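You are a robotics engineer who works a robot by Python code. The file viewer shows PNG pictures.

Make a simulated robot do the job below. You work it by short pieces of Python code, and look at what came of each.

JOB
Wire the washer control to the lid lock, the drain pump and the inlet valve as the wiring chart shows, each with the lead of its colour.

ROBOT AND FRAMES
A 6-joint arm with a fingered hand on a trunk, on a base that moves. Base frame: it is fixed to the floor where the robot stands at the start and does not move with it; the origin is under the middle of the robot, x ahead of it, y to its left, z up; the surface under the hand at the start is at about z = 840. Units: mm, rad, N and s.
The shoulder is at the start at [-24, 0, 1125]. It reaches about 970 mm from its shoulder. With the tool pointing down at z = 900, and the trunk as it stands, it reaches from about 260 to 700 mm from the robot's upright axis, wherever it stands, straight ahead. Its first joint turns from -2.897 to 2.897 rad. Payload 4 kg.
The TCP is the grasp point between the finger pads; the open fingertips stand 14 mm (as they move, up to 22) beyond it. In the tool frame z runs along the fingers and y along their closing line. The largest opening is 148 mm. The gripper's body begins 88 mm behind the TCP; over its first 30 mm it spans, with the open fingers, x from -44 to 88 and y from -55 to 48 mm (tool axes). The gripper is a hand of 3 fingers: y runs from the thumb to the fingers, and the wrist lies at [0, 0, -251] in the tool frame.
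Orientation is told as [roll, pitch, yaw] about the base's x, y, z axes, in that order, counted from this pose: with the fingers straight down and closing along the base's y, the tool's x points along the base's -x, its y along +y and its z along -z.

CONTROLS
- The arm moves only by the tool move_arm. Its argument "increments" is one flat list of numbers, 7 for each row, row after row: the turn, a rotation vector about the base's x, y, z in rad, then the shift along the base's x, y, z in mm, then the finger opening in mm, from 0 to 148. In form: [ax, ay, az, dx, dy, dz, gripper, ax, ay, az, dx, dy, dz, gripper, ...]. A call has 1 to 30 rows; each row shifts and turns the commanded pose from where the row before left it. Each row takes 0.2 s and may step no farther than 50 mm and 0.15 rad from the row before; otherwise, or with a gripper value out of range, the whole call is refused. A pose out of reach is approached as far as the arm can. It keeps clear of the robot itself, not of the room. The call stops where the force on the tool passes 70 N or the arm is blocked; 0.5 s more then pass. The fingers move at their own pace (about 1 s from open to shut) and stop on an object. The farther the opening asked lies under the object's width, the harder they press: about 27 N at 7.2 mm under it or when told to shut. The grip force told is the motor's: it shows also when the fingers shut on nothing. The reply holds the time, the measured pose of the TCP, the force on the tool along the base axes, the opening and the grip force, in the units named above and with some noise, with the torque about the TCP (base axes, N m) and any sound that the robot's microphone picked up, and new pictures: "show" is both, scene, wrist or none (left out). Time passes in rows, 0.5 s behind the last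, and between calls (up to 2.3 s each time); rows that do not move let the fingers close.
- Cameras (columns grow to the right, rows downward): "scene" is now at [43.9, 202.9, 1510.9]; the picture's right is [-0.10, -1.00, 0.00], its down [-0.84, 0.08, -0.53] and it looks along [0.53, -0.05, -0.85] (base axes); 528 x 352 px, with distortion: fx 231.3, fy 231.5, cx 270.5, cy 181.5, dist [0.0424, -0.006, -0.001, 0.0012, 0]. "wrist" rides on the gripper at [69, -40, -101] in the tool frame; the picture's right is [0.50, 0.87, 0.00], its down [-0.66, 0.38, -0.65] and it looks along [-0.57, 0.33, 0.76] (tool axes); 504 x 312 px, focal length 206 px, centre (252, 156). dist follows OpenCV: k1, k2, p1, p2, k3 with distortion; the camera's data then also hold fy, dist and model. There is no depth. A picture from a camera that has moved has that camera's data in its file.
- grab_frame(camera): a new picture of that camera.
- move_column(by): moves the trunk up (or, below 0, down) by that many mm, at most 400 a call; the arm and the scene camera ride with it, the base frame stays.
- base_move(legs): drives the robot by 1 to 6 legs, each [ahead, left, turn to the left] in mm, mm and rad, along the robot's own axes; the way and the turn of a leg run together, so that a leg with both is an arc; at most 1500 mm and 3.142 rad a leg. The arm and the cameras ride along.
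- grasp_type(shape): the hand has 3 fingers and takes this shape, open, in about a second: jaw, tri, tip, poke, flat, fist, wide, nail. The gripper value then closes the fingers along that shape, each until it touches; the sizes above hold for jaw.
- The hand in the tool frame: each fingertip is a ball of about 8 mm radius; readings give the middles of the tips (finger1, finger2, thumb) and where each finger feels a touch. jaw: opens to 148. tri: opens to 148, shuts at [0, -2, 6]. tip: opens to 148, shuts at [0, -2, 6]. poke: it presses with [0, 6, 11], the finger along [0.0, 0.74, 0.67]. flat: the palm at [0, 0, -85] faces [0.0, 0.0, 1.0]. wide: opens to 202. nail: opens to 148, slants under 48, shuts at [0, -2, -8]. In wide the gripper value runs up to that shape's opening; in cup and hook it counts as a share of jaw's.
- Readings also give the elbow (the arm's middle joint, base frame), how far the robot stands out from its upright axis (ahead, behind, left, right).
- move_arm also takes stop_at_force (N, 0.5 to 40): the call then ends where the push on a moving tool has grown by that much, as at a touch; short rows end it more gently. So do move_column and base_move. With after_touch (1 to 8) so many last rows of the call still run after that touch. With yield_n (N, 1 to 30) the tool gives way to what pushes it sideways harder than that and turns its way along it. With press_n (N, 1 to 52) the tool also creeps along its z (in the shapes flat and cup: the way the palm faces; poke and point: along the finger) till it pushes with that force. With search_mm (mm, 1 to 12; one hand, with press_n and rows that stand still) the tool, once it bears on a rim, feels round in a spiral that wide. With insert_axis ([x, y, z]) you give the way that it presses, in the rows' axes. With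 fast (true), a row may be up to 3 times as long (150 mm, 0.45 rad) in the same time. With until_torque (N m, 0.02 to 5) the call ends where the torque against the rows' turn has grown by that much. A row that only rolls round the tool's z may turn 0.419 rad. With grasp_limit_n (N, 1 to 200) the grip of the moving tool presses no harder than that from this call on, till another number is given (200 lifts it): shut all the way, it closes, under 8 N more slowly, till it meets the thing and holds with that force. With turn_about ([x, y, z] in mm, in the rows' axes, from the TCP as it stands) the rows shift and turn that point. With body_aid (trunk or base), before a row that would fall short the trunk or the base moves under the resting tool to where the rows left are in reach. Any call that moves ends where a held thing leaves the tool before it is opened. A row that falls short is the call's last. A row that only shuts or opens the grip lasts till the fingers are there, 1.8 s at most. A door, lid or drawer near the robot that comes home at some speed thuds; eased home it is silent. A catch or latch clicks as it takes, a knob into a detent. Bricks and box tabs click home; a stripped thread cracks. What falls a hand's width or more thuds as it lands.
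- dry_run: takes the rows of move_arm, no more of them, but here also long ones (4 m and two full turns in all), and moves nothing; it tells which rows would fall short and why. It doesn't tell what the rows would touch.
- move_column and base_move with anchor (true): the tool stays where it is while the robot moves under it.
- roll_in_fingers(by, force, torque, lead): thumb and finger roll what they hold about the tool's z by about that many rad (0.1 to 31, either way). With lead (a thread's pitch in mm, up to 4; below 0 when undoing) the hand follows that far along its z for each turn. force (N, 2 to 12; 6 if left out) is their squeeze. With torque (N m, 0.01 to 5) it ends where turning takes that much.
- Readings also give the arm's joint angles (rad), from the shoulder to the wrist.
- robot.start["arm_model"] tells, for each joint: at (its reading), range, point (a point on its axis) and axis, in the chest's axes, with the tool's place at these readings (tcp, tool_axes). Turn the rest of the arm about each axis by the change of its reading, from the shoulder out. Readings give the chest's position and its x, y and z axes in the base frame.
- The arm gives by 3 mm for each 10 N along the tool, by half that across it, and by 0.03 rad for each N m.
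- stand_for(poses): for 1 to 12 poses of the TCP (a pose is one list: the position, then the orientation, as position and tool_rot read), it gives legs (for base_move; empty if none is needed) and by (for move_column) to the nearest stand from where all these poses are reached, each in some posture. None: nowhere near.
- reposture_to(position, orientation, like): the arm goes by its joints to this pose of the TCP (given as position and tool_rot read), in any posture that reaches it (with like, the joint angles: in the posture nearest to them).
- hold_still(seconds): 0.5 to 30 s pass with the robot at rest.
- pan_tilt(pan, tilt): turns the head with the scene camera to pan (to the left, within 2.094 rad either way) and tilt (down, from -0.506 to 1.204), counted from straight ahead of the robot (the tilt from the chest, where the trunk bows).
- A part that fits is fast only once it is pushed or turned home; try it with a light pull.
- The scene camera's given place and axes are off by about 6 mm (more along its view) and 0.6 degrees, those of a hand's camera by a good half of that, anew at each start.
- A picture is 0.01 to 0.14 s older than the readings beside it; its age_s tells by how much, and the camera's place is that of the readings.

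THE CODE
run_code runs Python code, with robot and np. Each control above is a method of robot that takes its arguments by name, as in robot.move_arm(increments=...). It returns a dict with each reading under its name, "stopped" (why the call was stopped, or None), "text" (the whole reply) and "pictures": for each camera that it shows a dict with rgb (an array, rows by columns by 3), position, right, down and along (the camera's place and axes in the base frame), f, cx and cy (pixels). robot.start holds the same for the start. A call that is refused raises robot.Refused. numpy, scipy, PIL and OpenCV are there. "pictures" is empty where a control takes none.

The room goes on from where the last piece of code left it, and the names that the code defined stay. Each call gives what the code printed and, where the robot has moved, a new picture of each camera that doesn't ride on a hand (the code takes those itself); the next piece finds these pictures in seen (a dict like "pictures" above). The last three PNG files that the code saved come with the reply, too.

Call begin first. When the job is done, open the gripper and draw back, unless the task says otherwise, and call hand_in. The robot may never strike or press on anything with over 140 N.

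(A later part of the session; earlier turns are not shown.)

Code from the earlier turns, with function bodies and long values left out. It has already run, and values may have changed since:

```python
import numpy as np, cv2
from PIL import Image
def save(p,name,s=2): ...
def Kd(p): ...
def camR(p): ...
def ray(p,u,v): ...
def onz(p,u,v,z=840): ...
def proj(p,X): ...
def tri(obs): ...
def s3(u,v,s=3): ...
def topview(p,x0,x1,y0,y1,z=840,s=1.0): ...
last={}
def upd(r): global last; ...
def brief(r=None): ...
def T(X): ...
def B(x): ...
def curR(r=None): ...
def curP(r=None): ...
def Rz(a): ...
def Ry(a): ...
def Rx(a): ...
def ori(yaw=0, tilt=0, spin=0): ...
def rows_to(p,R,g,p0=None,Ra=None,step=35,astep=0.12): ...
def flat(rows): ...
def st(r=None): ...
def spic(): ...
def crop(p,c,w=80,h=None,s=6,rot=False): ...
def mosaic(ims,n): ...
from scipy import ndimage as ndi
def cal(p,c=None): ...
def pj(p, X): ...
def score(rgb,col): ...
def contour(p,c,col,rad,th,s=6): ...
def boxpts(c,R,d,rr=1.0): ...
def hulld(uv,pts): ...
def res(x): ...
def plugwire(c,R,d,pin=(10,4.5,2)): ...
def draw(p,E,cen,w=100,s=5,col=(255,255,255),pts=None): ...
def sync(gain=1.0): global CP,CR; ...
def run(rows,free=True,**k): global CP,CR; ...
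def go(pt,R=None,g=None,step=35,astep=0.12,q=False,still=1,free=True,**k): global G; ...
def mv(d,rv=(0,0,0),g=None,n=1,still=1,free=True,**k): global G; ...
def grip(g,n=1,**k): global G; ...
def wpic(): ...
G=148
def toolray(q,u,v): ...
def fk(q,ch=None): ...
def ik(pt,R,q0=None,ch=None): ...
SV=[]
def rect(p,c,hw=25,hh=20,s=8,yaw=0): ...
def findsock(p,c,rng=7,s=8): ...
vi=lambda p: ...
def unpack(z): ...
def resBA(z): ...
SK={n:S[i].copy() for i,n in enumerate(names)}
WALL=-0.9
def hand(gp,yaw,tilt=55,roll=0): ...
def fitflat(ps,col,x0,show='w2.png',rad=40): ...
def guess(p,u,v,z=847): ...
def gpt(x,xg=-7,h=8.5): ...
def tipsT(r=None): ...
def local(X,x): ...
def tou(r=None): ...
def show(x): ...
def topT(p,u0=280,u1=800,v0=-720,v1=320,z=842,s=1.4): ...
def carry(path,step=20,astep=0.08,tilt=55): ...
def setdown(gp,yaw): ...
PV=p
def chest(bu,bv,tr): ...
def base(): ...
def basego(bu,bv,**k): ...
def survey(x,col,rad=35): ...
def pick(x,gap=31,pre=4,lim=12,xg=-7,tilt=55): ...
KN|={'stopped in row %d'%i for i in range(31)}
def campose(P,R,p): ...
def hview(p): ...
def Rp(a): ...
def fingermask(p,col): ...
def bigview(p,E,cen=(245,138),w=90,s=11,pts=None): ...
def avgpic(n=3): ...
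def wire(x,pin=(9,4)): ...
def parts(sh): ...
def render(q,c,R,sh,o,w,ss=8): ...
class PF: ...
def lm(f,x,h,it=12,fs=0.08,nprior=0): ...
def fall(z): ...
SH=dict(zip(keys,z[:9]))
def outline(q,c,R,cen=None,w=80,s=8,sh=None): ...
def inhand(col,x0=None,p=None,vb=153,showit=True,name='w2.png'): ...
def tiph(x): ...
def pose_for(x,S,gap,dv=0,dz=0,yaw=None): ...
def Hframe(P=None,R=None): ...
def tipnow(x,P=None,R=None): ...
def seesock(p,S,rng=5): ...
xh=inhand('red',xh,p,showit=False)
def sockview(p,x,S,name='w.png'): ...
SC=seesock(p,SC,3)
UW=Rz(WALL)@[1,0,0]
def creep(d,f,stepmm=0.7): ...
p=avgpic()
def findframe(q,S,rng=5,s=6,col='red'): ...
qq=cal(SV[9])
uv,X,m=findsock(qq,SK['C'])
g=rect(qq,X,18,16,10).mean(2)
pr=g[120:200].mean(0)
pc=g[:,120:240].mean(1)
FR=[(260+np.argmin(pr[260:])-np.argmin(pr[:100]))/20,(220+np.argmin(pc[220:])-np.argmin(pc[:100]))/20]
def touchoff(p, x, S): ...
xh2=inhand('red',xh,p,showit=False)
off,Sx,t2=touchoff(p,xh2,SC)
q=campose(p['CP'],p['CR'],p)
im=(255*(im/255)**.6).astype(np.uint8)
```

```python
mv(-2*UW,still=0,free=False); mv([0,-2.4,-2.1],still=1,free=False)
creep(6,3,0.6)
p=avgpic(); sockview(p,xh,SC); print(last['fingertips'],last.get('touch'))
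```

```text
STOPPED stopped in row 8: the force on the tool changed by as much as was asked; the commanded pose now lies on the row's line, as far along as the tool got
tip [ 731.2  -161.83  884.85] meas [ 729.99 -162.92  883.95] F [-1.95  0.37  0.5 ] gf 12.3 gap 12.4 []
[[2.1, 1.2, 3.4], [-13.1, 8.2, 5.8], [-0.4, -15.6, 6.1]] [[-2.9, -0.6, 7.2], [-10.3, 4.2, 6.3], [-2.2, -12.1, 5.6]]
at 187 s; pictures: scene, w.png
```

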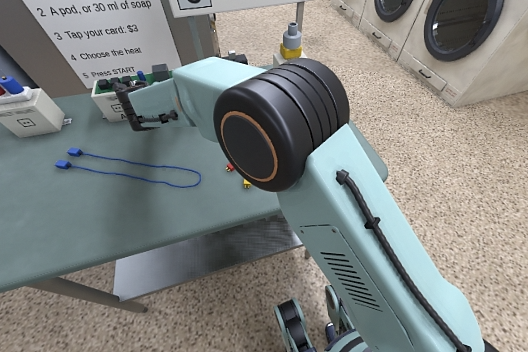

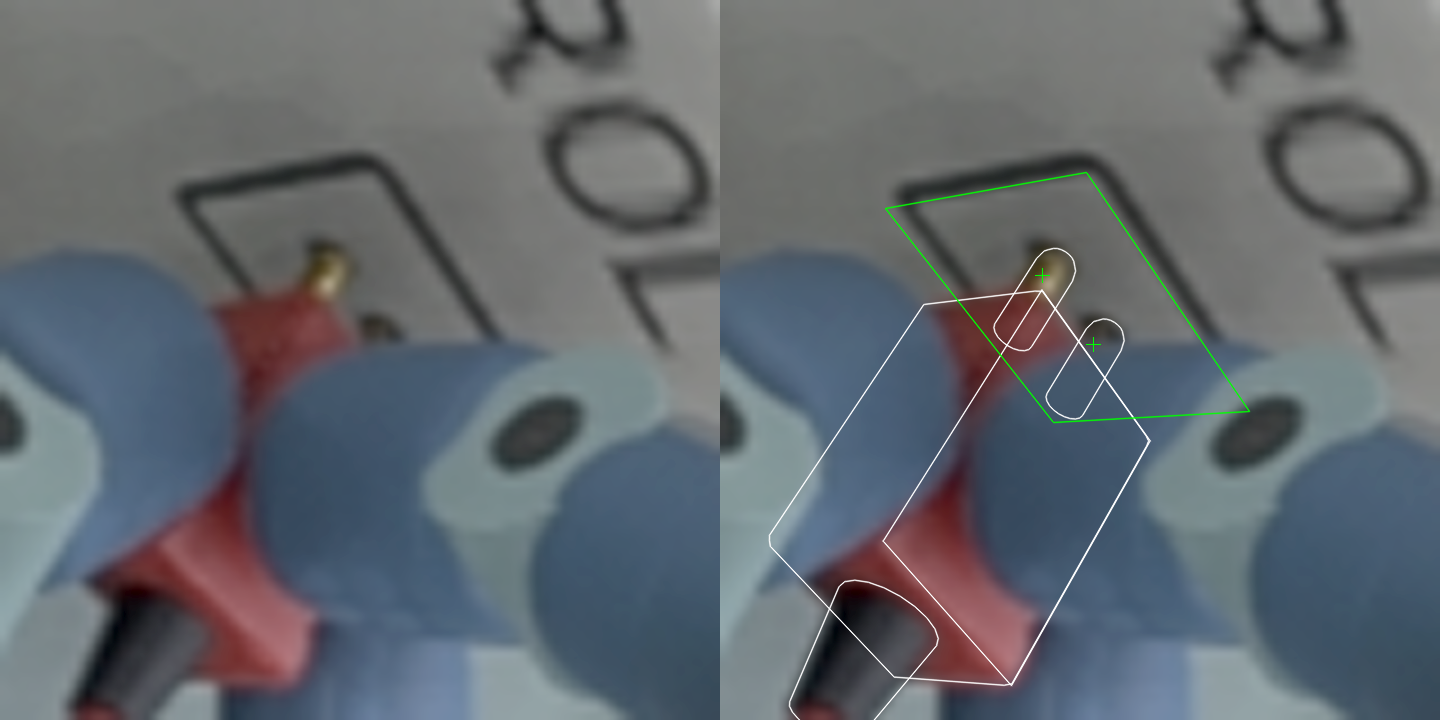

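```python
def offview(p,x,S,name='w.png',col='red'):
    off,Sx,t2=touchoff(p,x,S)
    q=campose(p['CP'],p['CR'],p); im=rect(q,Sx,16,14,22); im=(255*(im/255)**.6).astype(np.uint8)
    for sy in(-1,1):
        cv2.circle(im,(int((16-4*sy)*22),14*22),44,(0,255,0),1); cv2.drawMarker(im,(int((16-4*sy+off[1])*22),int((14+off[2])*22)),(255,0,0),0,20,1)
    big=cv2.resize(bigview(q,[],(248,122),56,11),(616,616))
    Image.fromarray(np.hstack([big,im[:616]])).save(name); return off
xh2=inhand('red',xh,p,showit=False); offview(p,xh2,SC); print(last['text'])
```

```text
inhand [ 9.31 -0.54 -4.64  3.55  1.7   4.04] tip [31.45  0.83 -5.3 ] pinch in plug [-8.15  1.25  5.38] res 0.133
socket [ 726.78 -158.54  888.33] tip on face [ 726.78 -157.63  890.65] move by [ 0.   -0.92 -2.32]
t: 187.1
position: [652.2, 296.5, 899.3]
tool_rot: [0.702, 0.813, -1.709]
wrist_force: [-2.3, -1.7, 0.6]
mean force: [-1.78, -0.89, 0.5]
ft_torque: [0.05, 0.02, -0.01]
finger_gap: 12.4
gripper_force: 12.3
shape: tip
fingertips: [[2.1, 1.2, 3.4], [-13.1, 8.2, 5.8], [-0.4, -15.6, 6.1]]
touch: [[-2.9, -0.6, 7.2], [-10.3, 4.2, 6.3], [-2.2, -12.1, 5.6]]
joint angles: [-0.553, 0.588, 0.0, 1.283, -1.431, 0.597, 2.672]
elbow: [369.3, -124.7, 1162.5]
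joints allow a turn about the tool's z of: [0.349, -5.585]
trunk travel left (down, up): [-77.0, 240.0]
robot x, y, heading: [259.8, -366.1, 0.65]
stands out: [732.0, 317.0, 391.0, 260.0]
chest position: [211.7, -402.3, 931.1]
chest axes: [[0.7736, 0.5921, -0.2256], [-0.6078, 0.7941, 0.0], [0.1792, 0.1372, 0.9742]]
head pan, tilt: [-0.302, 0.949]
at 187 s; pictures: w.png
```

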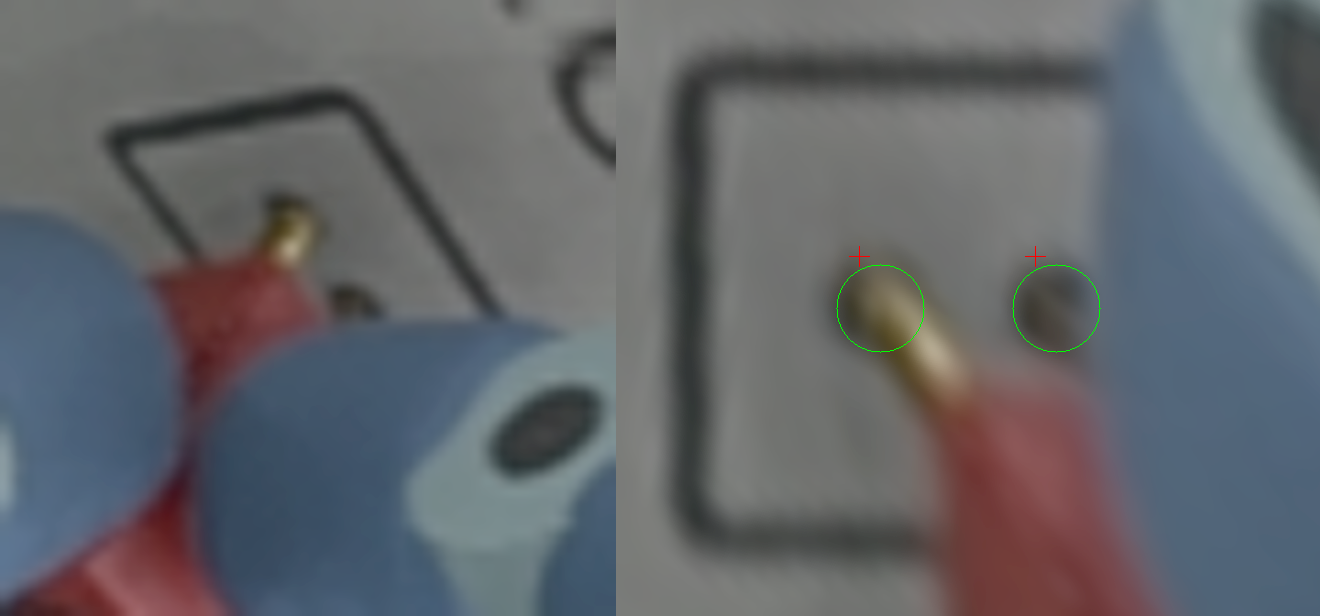

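```python
mv(-1.2*UW,still=0,free=False); mv([0,0,-1.3],still=1,free=False)
creep(7,6,0.6)
p=avgpic(); xh2=inhand('red',xh,p,showit=False); offview(p,xh2,SC); print(last['fingertips'],last.get('touch'))
```

```text
STOPPED stopped in row 9: the force on the tool changed by as much as was asked; the commanded pose now lies on the row's line, as far along as the tool got
tip [ 731.94 -162.52  882.75] meas [ 732.   -162.44  883.05] F [-2.44  0.61  0.84] gf 12.2 gap 12.5 []
inhand [ 9.56 -0.9  -4.95  2.96  0.6   3.83] tip [31.72  0.24 -5.18] pinch in plug [-8.28  1.55  5.83] res 0.126
socket [ 726.78 -159.88  885.67] tip on face [ 726.78 -158.08  889.78] move by [ 0.   -1.8  -4.12]
[[2.1, 1.2, 3.4], [-13.1, 8.2, 5.8], [-0.4, -15.6, 6.1]] [[-2.7, -2.2, 7.8], [-11.3, 4.0, 6.3], [-2.0, -12.1, 6.4]]
at 191 s; pictures: scene, w.png
```

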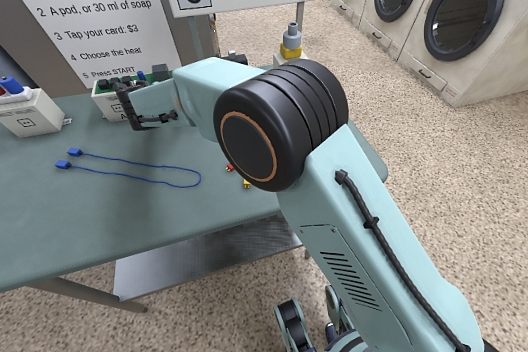

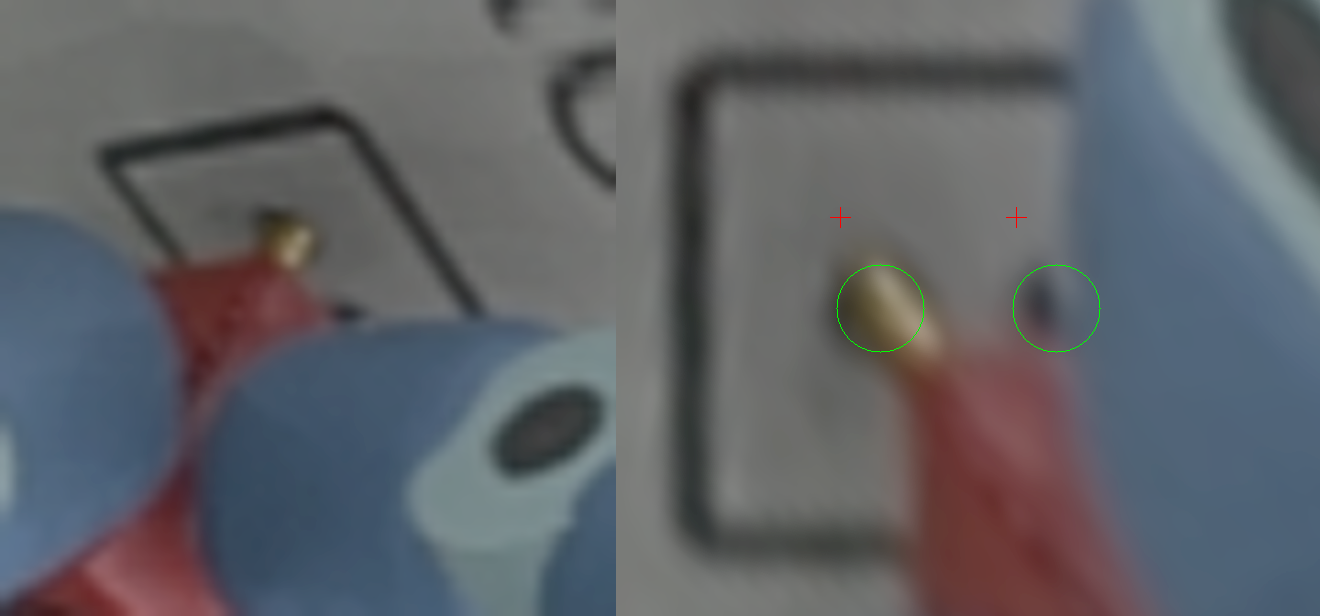

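```python
creep(9,10,0.7)
p=avgpic(); xh2=inhand('red',xh,p); offview(p,xh2,SC); print(last['fingertips'],last.get('touch'))
```

```text
STOPPED stopped in row 13: the force on the tool changed by as much as was asked; the commanded pose now lies on the row's line, as far along as the tool got
tip [ 736.83 -163.12  883.87] meas [ 736.67 -163.33  883.6 ] F [-2.22  1.77  0.33] gf 11.7 gap 12.5 []
inhand [ 9.33 -0.68 -4.61  2.85 -0.8   3.37] tip [31.49  0.42 -4.3 ] pinch in plug [-7.92  1.25  5.71] res 0.133
socket [ 726.78 -160.04  887.  ] tip on face [ 726.78 -154.5   897.1 ] move by [  0.    -5.54 -10.1 ]
[[2.1, 1.2, 3.4], [-13.1, 8.2, 5.8], [-0.4, -15.6, 6.1]] [[-1.5, -1.3, 7.8], [-11.2, 3.6, 6.7], [-1.3, -12.2, 5.5]]
at 195 s; pictures: scene, w2.png, w.png
```

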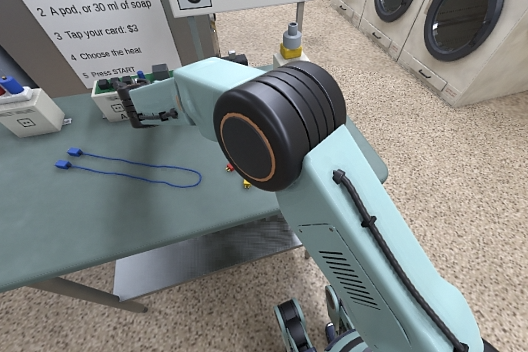

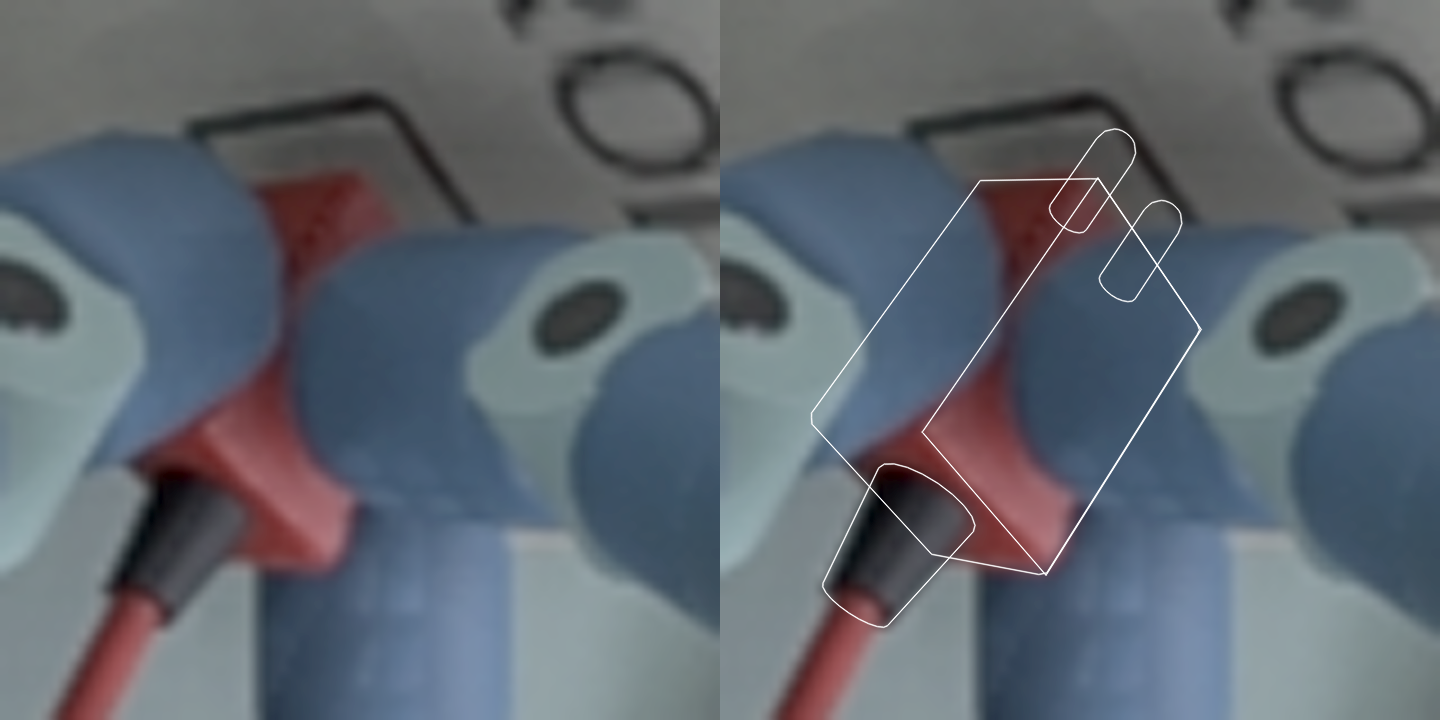

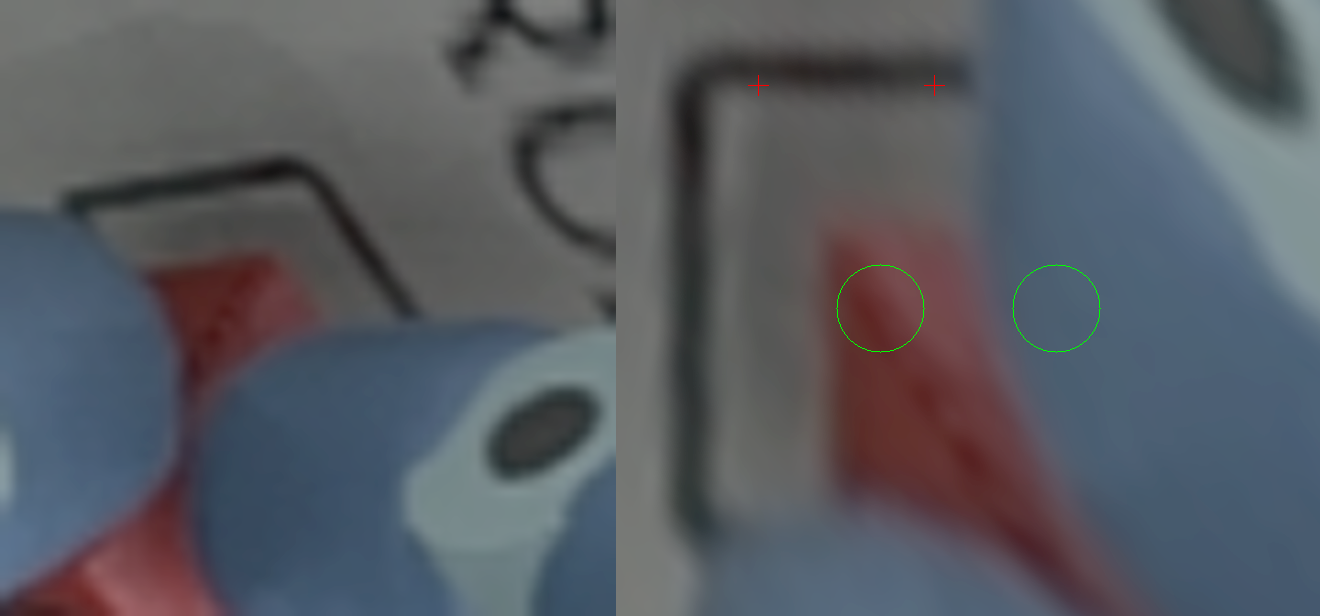

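```python
mv([0,0.5,0],still=0,free=False)
creep(9,16,0.7)
p=avgpic(); offview(p,xh2,SC); print(last['fingertips'],last.get('touch'))
```

```text
tip [ 745.83 -162.76  883.87] meas [ 740.64 -162.59  885.14] F [-14.94  -0.4    0.76] gf 11.9 gap 12.9 []
socket [ 726.78 -155.54  891.5 ] tip on face [ 726.78 -146.44  907.45] move by [  0.    -9.1  -15.95]
[[1.6, 1.5, 3.0], [-13.0, 8.1, 5.6], [-0.2, -15.3, 4.8]] [[-2.3, -2.7, 6.3], [-11.3, 4.6, 5.1], [-1.8, -12.0, 5.7]]
at 199 s; pictures: scene, w.png
```

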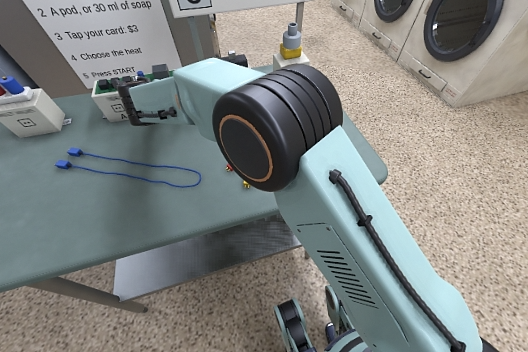

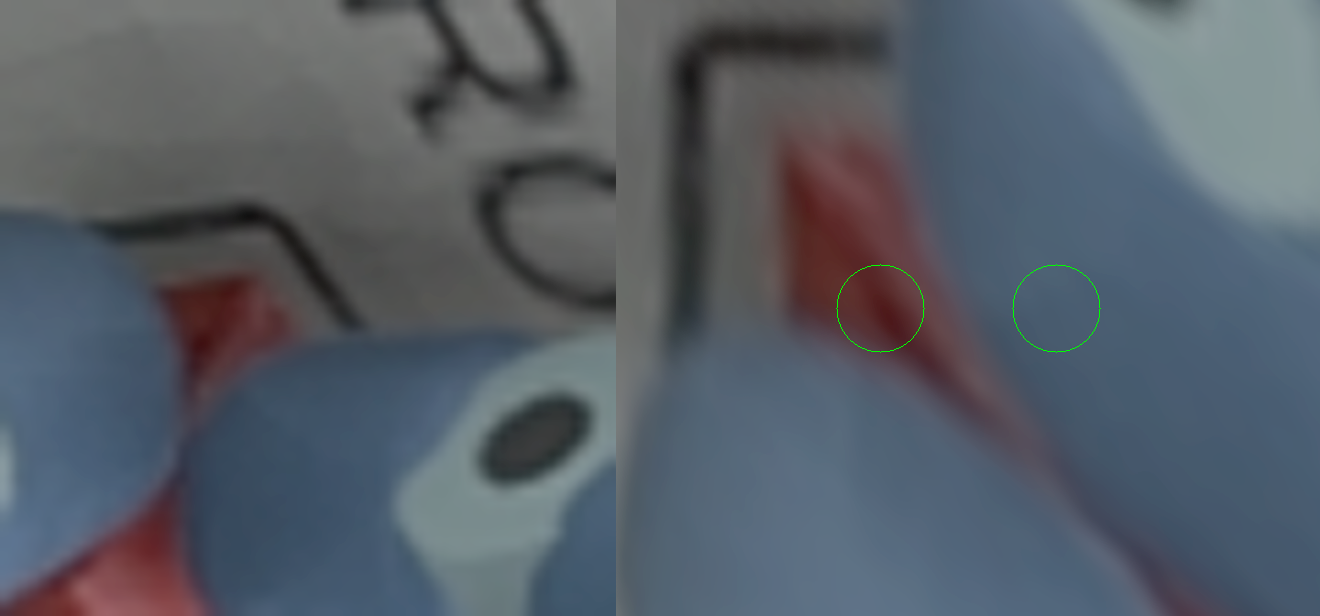

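```python
_run=run
def run(rows,free=True,**k):
    r=_run(rows,free=free,**k)
    ex={k_:v for k_,v in r.items() if k_ not in KN}
    if ex: print('EXTRA',ex)
    return r
def push(d,n=2):
    r=mv(UW*d,n=n,still=3,free=False); print('d',d,'meas',tipnow(xh,curP(),curR()),'F',T(r['mean force']),'gf',r['gripper_force']); return T(r['mean force'])
push(1.5); pa=avgpic()
push(-5.5,4); push(-1.5); pb=avgpic()
Image.fromarray(np.hstack([bigview(hview(p),[],(245,135),70,9) for p in (pa,pb)])).save('w.png')
```

```text
d 1.5 meas [ 741.04 -162.43  885.03] F [-17.25  -1.37   1.2 ] gf 12.7
d -5.5 meas [ 739.89 -164.47  883.78] F [-6.02  0.49  0.07] gf 11.9
d -1.5 meas [ 739.75 -164.49  883.78] F [-3.51  1.05  0.1 ] gf 12.1
at 203 s; pictures: scene, w.png
```

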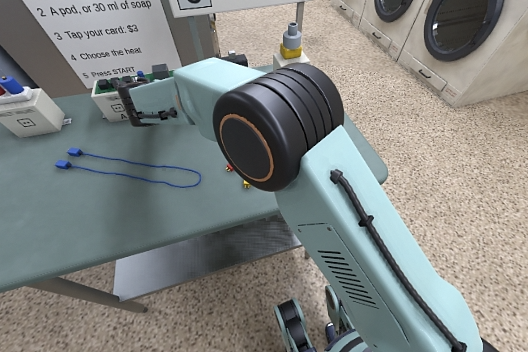

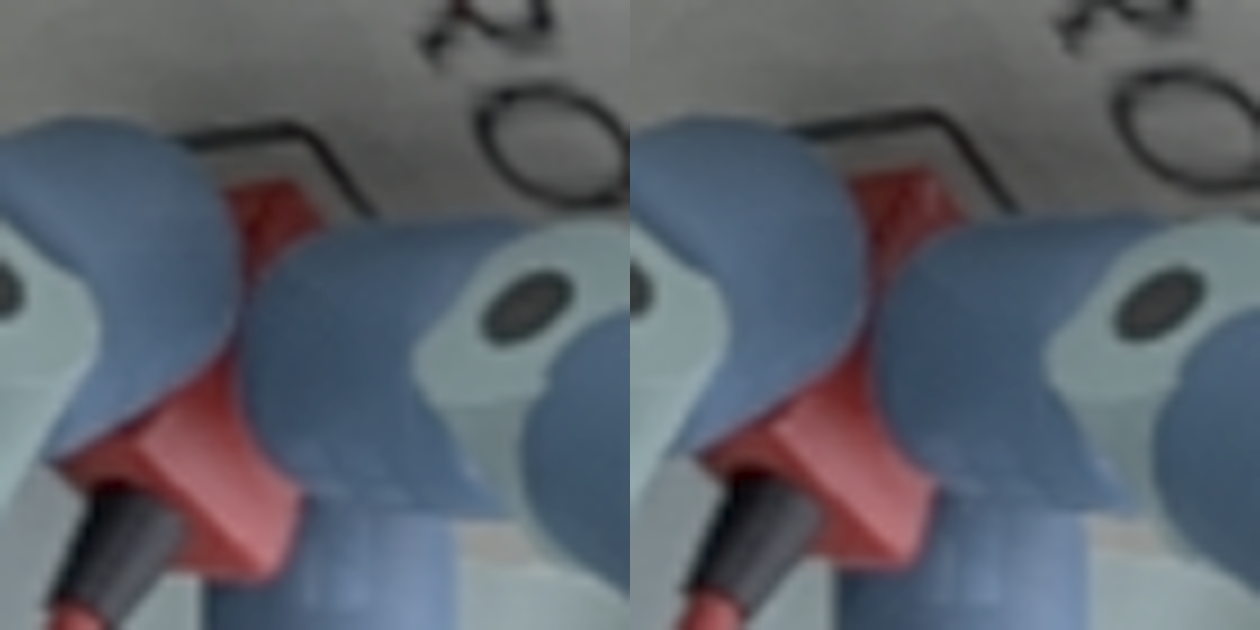

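```python
push(-2); push(-1.5); pa=avgpic()
push(7,5); push(-4.5,3)
grip(34,2); st(); pb=avgpic()
mv(-25*UW+[0,0,15],n=4,free=False); sync(); pc=avgpic(); st()
Image.fromarray(np.hstack([bigview(hview(pa),[],(245,135),70,8),bigview(hview(pb),[],(245,135),70,8),bigview(hview(pc),[],(250,105),70,8)])).save('w.png')
```

```text
d -2 meas [ 739.09 -163.31  883.2 ] F [ 1.29 -0.34  1.1 ] gf 11.9
d -1.5 meas [ 738.9  -163.29  882.87] F [ 2.39 -0.68  2.36] gf 11.7
d 7 meas [ 740.7  -161.97  883.08] F [-8.72 -1.34  0.97] gf 11.6
d -4.5 meas [ 739.75 -162.96  881.79] F [-0.15 -0.19  1.91] gf 12.3
t 209.2 P [ 706.31 -160.36  895.1 ] rpy [  40.05   46.41 -135.38] F [-6.01 -0.94 -1.7 ] gap 34.6 gf 0.0  
t 210.6 P [ 683.84 -160.93  913.  ] rpy [  40.05   46.41 -135.38] F [-1.24 -0.31 -1.2 ] gap 34.7 gf 0.0
at 211 s; pictures: scene, w.png
```

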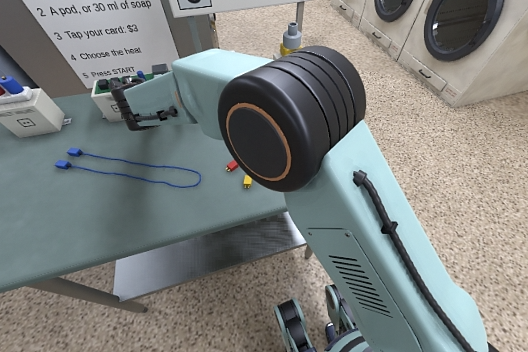

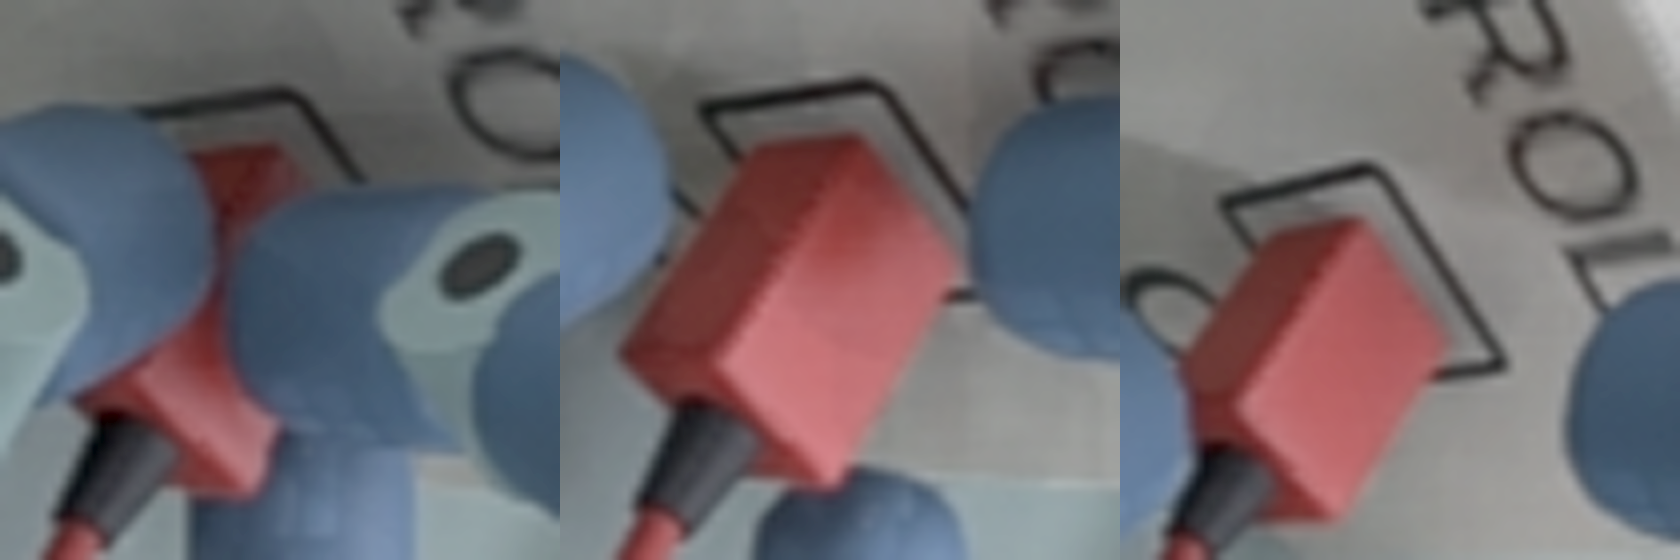

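```python
go(*hand([640,-160,960],0,45),g=60,q=True)
go(*hand([620,-200,990],10,20),g=120,q=True)
go(*hand([665,-205,975],60,15),g=120,q=True); pa=avgpic(); print(last['joint angles'])
Image.fromarray(bigview(cal(pa),[],np.round(pj(cal(pa),SK['C']-[12,0,0])[0]).astype(int),70,9)).save('w.png')
go(*hand([470,-330,1060],100,25),g=120); PV=wpic(); save(PV,'w2.png',2)
Image.fromarray(topT(spic())).save('t.png')
```

```text
DRY: would fall short: row 3, 4, 5, 6 (row 3: the arm is stretched; short by 4.0 mm and 0.052 rad; the last pose is in reach with the trunk moved by 200.0 mm; with body_aid the robot looks for a place from which the rows are in reach)
fingertips at the last pose, as now bent (base frame): [[642.0, 316.0, 995.0], [714.0, 225.0, 968.0], [597.0, 210.0, 968.0]]
Traceback (most recent call last):
  File "code49", line 3, in <module>
    go(*hand([665,-205,975],60,15),g=120,q=True); pa=avgpic(); print(last['joint angles'])
    ~~^^^^^^^^^^^^^^^^^^^^^^^^^^^^^^^^^^^^^^^^^^
  File "code14", line 28, in go
    print('DRY:',d['text']); raise RuntimeError('not in reach')
                             ^^^^^^^^^^^^^^^^^^^^^^^^^^^^^^^^^^
RuntimeError: not in reach
at 213 s; pictures: scene
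```

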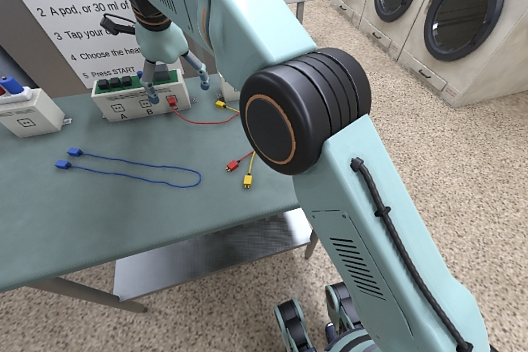

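```python
pa=avgpic(); cpx=np.round(pj(cal(pa),SK['C']-[12,0,0])[0]).astype(int); print(cpx)
Image.fromarray(bigview(cal(pa),[],cpx,70,9)).save('w.png')
go(*hand([540,-280,1030],50,25),g=120,q=True)
go(*hand([470,-330,1060],100,25),g=120); PV=wpic(); save(PV,'w2.png',3)
Image.fromarray(topT(spic())).save('t.png')
```

```text
[279  28]
t 216.8 P [ 467.85 -323.58 1068.7 ] rpy [ 13.18  21.54 -47.37] F [ 0.79 -0.61  0.6 ] gap 117.4 gf 0.1
at 217 s; pictures: scene, w.png, w2.png, t.png
```

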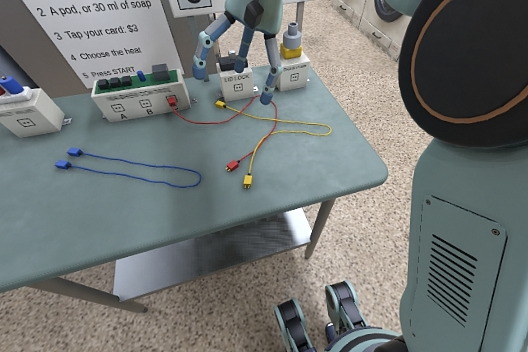

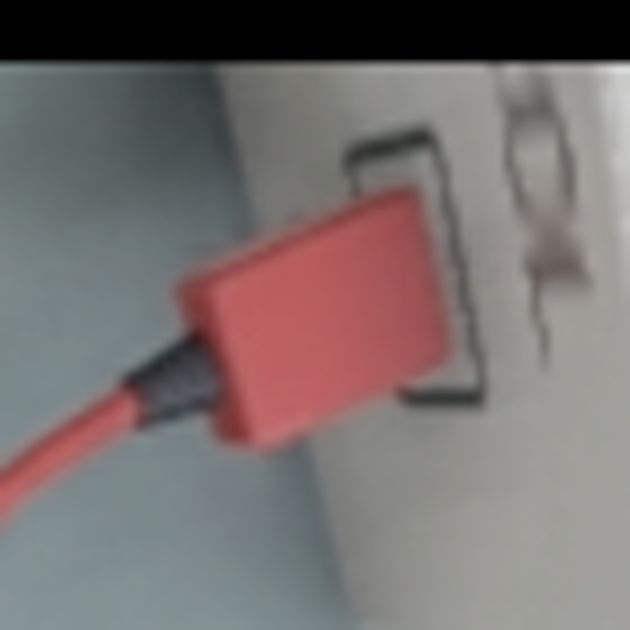

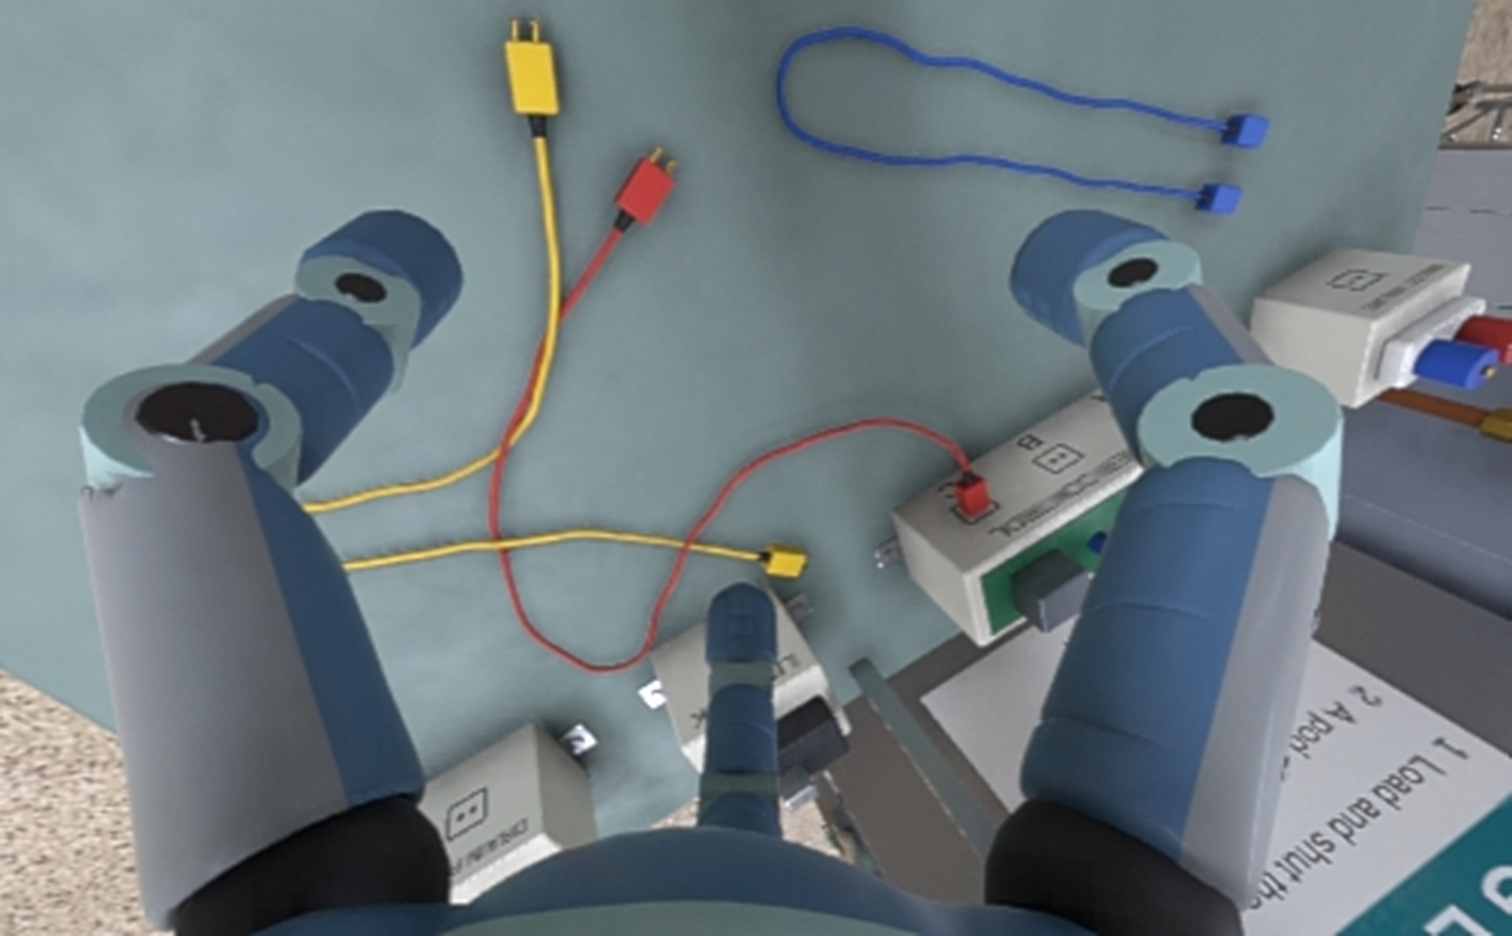

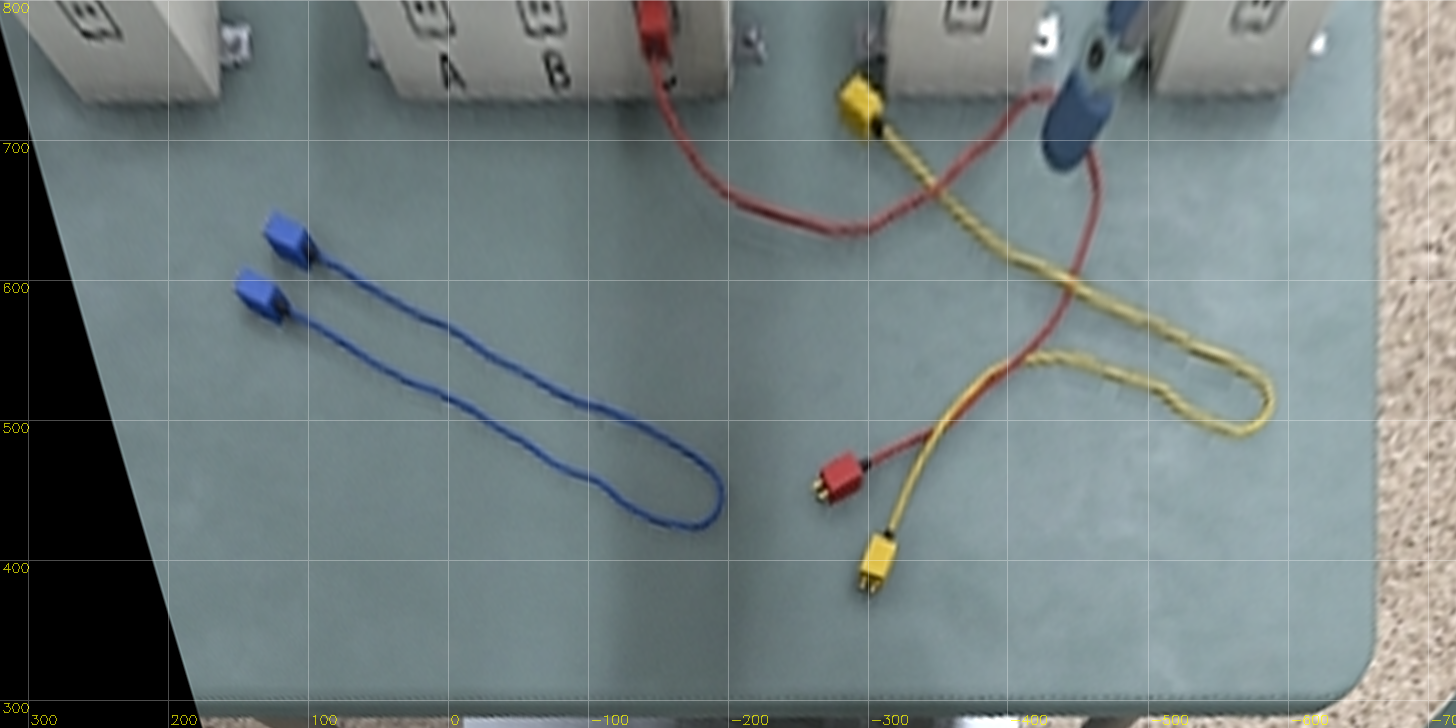

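```python
def fitp(ps,col,x0,name='w2.png'):
    Q=[cal(p) for p in ps]; x=np.array(x0,float); C=lambda x:np.array([x[0],x[1],847])
    pfs=[PF(q,C(x),Rz(x[2]),col) for q in Q]
    for j in range(3):
        x,r,_=lm(lambda x:np.concatenate([pf.res(C(x),Rz(x[2]),SH) for pf in pfs]),x,[.3,.3,1])
        for pf in pfs: pf.prep(C(x),Rz(x[2]),SH)
    print(col,x,np.abs(r).mean().round(3))
    if name: Image.fromarray(np.hstack([outline(q,C(x),Rz(x[2]),w=80,s=6) for q in Q])).save(name)
    return x
y2=fitflat([PV],'yellow',[*guess(PV,177,26),158],rad=24,show=None); y2=fitp([PV],'yellow',y2)
r2=fitflat([PV],'red',[*guess(PV,215,63),120],rad=24,show=None)
for bu,bv,tr in [(-16,-448,-200),(20,-448,-200),(-16,-448,-100),(-16,-448,0)]:
    for tl in (55,48):
        q,e,m=ik(*hand(gpt(y2),y2[2],tl),[0.3,0.49,0,1.41,0.66,1.8,-1.48],chest(bu,bv,tr)); print(bu,bv,tr,tl,q,e)
```

```text
yellow [ 386.85 -304.29  156.33] res 0.84
yellow [ 388.33 -305.21  157.61] 0.1
red [ 447.87 -279.72  117.73] res 0.23
-16 -448 -200 55 [-0.1   0.64  0.    1.21  0.41  1.93 -1.63] 0.0
-16 -448 -200 48 [-0.12  0.56  0.    1.29  0.36  1.81 -1.63] 0.0
20 -448 -200 55 [-0.11  0.54  0.    1.4   0.4   1.84 -1.66] 0.0
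20 -448 -200 48 [-0.12  0.47  0.    1.47  0.36  1.73 -1.65] 0.0
-16 -448 -100 55 [-0.1   0.83  0.    1.24  0.39  1.77 -1.71] 0.0
-16 -448 -100 48 [-0.11  0.75  0.    1.34  0.35  1.64 -1.7 ] 0.0
-16 -448 0 55 [-0.09  1.07  0.    1.17  0.38  1.66 -1.76] 0.0
-16 -448 0 48 [-0.11  0.98  0.    1.3   0.35  1.51 -1.76] 0.0
at 217 s; pictures: w2.png
```

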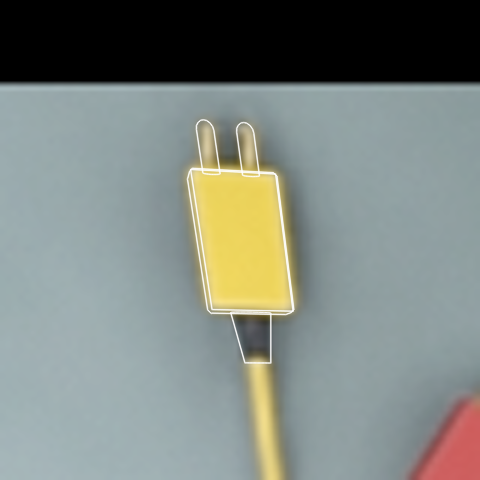

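```python
def survey(x,col,yaw=None):
    ps=[]
    for h,tl,dx in [(65,30,0),(50,42,4)]:
        g_=gpt(x,h=h)+Rz(x[2])@[dx,0,0]
        go(*hand(g_,x[2],tl),g=90,q=True); ps.append(wpic())
    x=fitflat(ps,col,x,rad=32,show=None); x=fitp(ps,col,x); print(last['joint angles']); return x,ps
def pick(x,gap=31,pre=4,lim=12,xg=-6,tilt=55,cmd=0,lift=20):
    go(*hand(gpt(x,xg,h=40),x[2],tilt),g=gap,q=True,grasp_limit_n=6); 
    go(*hand(gpt(x,xg,h=26),x[2],tilt),q=True)
    e=local(tipsT(),x); print('above',e.round(1).tolist())
    go(*hand(gpt(x,xg,h=15),x[2],tilt),step=4,q=True,stop_at_force=3); show(x); pa=wpic()
    if last['stopped']: raise RuntimeError('early touch')
    mv([0,0,-10],n=10,still=0,stop_at_force=pre,free=False); grip(gap,2); show(x)
    grip(max(cmd,17),3,grasp_limit_n=6); show(x); pb=wpic()
    grip(cmd,3,grasp_limit_n=lim); show(x)
    mv([0,0,lift],n=4,still=2); show(x); pc=wpic(); print(last['fingertips'])
    Image.fromarray(np.hstack([crop(p,(245,140),110,s=5) for p in (pa,pb,pc)])).save('w.png')
    return pa,pb,pc
y2,ps=survey(y2,'yellow')
PK=pick(y2,tilt=42,cmd=15,lim=10,xg=-4)
```

```text
yellow [ 388.69 -304.22  156.55] res 0.84
yellow [ 388.59 -305.25  158.29] 0.112
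[-0.143, 0.449, 0.0, 1.314, 0.333, 1.796, -1.585]
above [[19.4, 1.7, 47.9], [-5.1, -18.9, 24.5], [-6.3, 20.5, 25.1]]
tips [[20.6, 0.3, 37.4], [-5.6, -20.4, 13.6], [-6.2, 19.4, 14.6]] touch [None, None, None] gap 32.4 gf 0.0 F [-0.3 -0.4  0.8]
STOPPED stopped in row 7: the force on the tool changed by as much as was asked; the commanded pose now lies on the row's line, as far along as the tool got
tips [[20.7, -0.3, 33.2], [-5.4, -21.0, 9.4], [-5.9, 18.6, 9.7]] touch [None, None, [-3.0, 17.2, -0.1]] gap 31.1 gf 0.0 F [0.55 0.7  2.94]
tips [[9.5, 0.6, 27.5], [-3.6, -14.7, 12.8], [-4.5, 14.7, 11.0]] touch [None, [-3.6, -8.9, 13.1], [-4.1, 9.0, 12.0]] gap 20.5 gf 5.6 F [0.24 0.03 0.59]
tips [[2.3, -0.5, 24.3], [-2.6, -14.7, 13.2], [-4.0, 14.0, 12.3]] touch [[6.4, -4.9, 15.8], [-2.6, -9.9, 13.1], [-3.3, 9.3, 12.6]] gap 18.3 gf 9.7 F [ 0.22 -0.26  0.16]
tips [[1.7, -1.7, 43.8], [-4.7, -16.5, 32.1], [-4.6, 12.7, 31.8]] touch [[4.7, -5.9, 34.7], [-4.0, -9.2, 31.8], [-4.9, 7.0, 32.2]] gap 18.3 gf 9.8 F [-0.18  0.26 -0.26]
[[3.6, 2.8, 0.1], [-14.7, 9.2, 4.6], [-0.1, -16.1, 4.9]]
at 230 s; pictures: scene, w2.png, w.png
```

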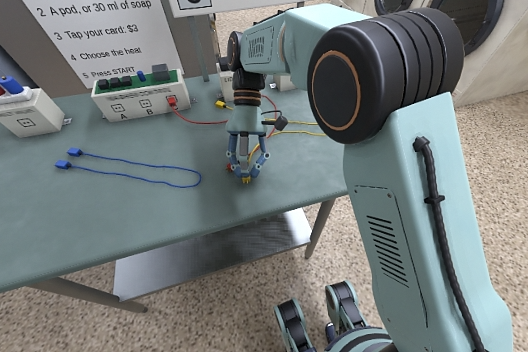

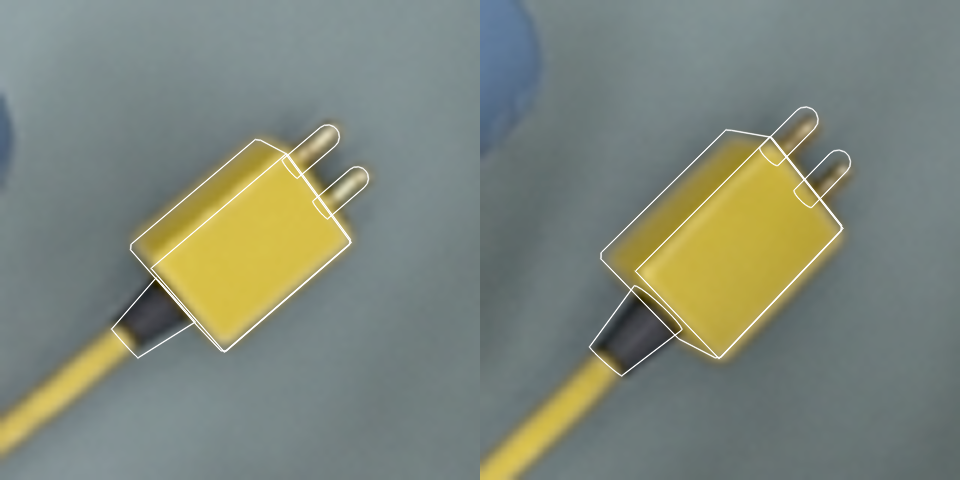

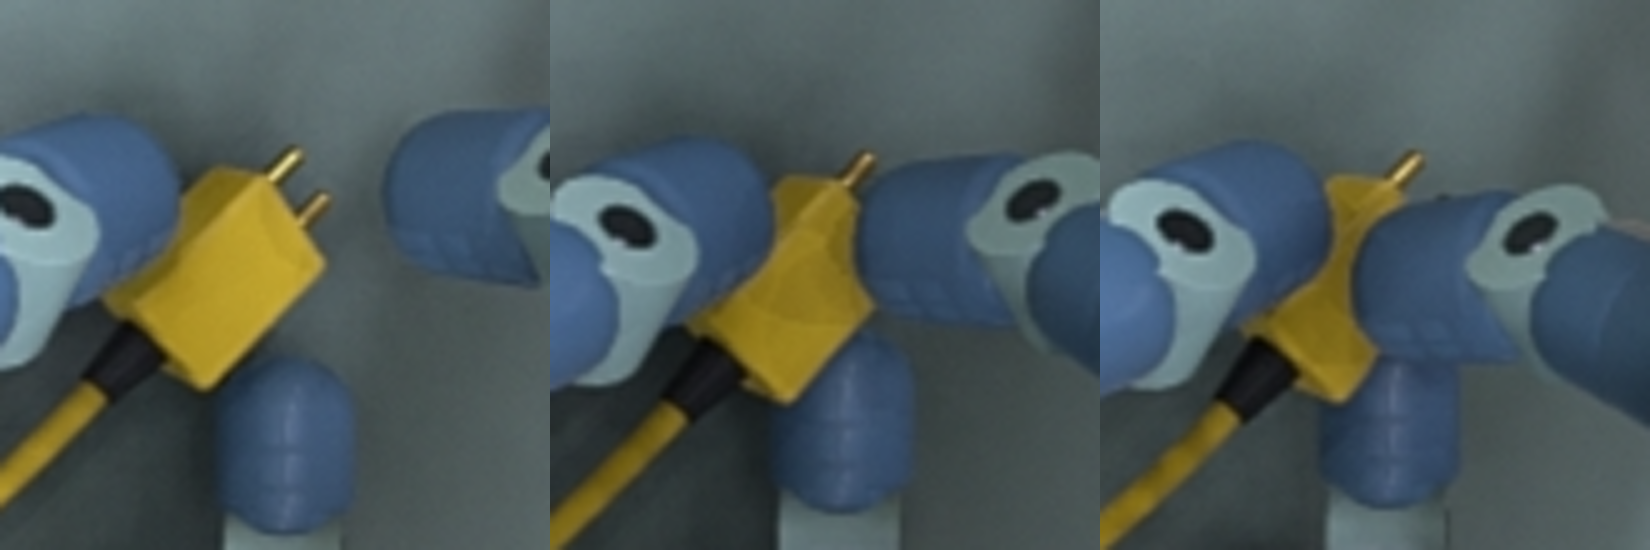

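```python
def setdown(gp,yaw,tilt=55,up=45):
    x=[gp[0],gp[1],yaw]
    go(*hand([gp[0],gp[1],857],yaw,tilt),step=8,q=True); show(x); pa=wpic()
    mv([0,0,-12],n=8,still=0,stop_at_force=1.5,free=False); show(x); pb=wpic()
    mv([0,0,2.5],still=1,free=False)
    grip(34,2); pc=wpic()
    mv([0,0,up],n=4); 
    Image.fromarray(np.hstack([crop(p,(245,140),110,s=5) for p in (pa,pb,pc)])).save('w.png')
    return pa,pb,pc
carry([([400,-300,890],150),([450,-255,895],125),([505,-235,890],103),([520,-232,875],97)],tilt=42,step=15)
setdown([520,-232],97,42)
go(*hand([480,-330,1040],100,25),g=120); PV=wpic(); save(PV,'w2.png',3)
```

```text
t 233.0 P [ 517.37 -228.52  885.5 ] rpy [ 24.12  35.98 -45.54] F [-0.54 -0.21  0.  ] gap 18.2 gf 10.4  
tips [[4.9, 1.5, 29.3], [0.9, -11.9, 16.9], [0.8, 15.6, 16.9]] touch [None, [-0.2, -7.6, 16.4], [0.4, 10.4, 16.8]] gap 18.2 gf 9.6 F [ 0.15 -0.62 -0.1 ]
STOPPED stopped in row 6: the force on the tool changed by as much as was asked; the commanded pose now lies on the row's line, as far along as the tool got
tips [[8.4, 1.3, 24.4], [1.7, -12.2, 11.5], [1.6, 15.3, 11.5]] touch [None, [1.9, -7.7, 11.5], [1.6, 10.2, 11.4]] gap 18.2 gf 10.1 F [1.3  0.39 0.1 ]
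t 241.0 P [ 480.02 -322.31 1048.1 ] rpy [ 13.06  21.49 -47.66] F [0.  0.  0.1] gap 117.3 gf 0.0
at 241 s; pictures: scene, w.png, w2.png
```

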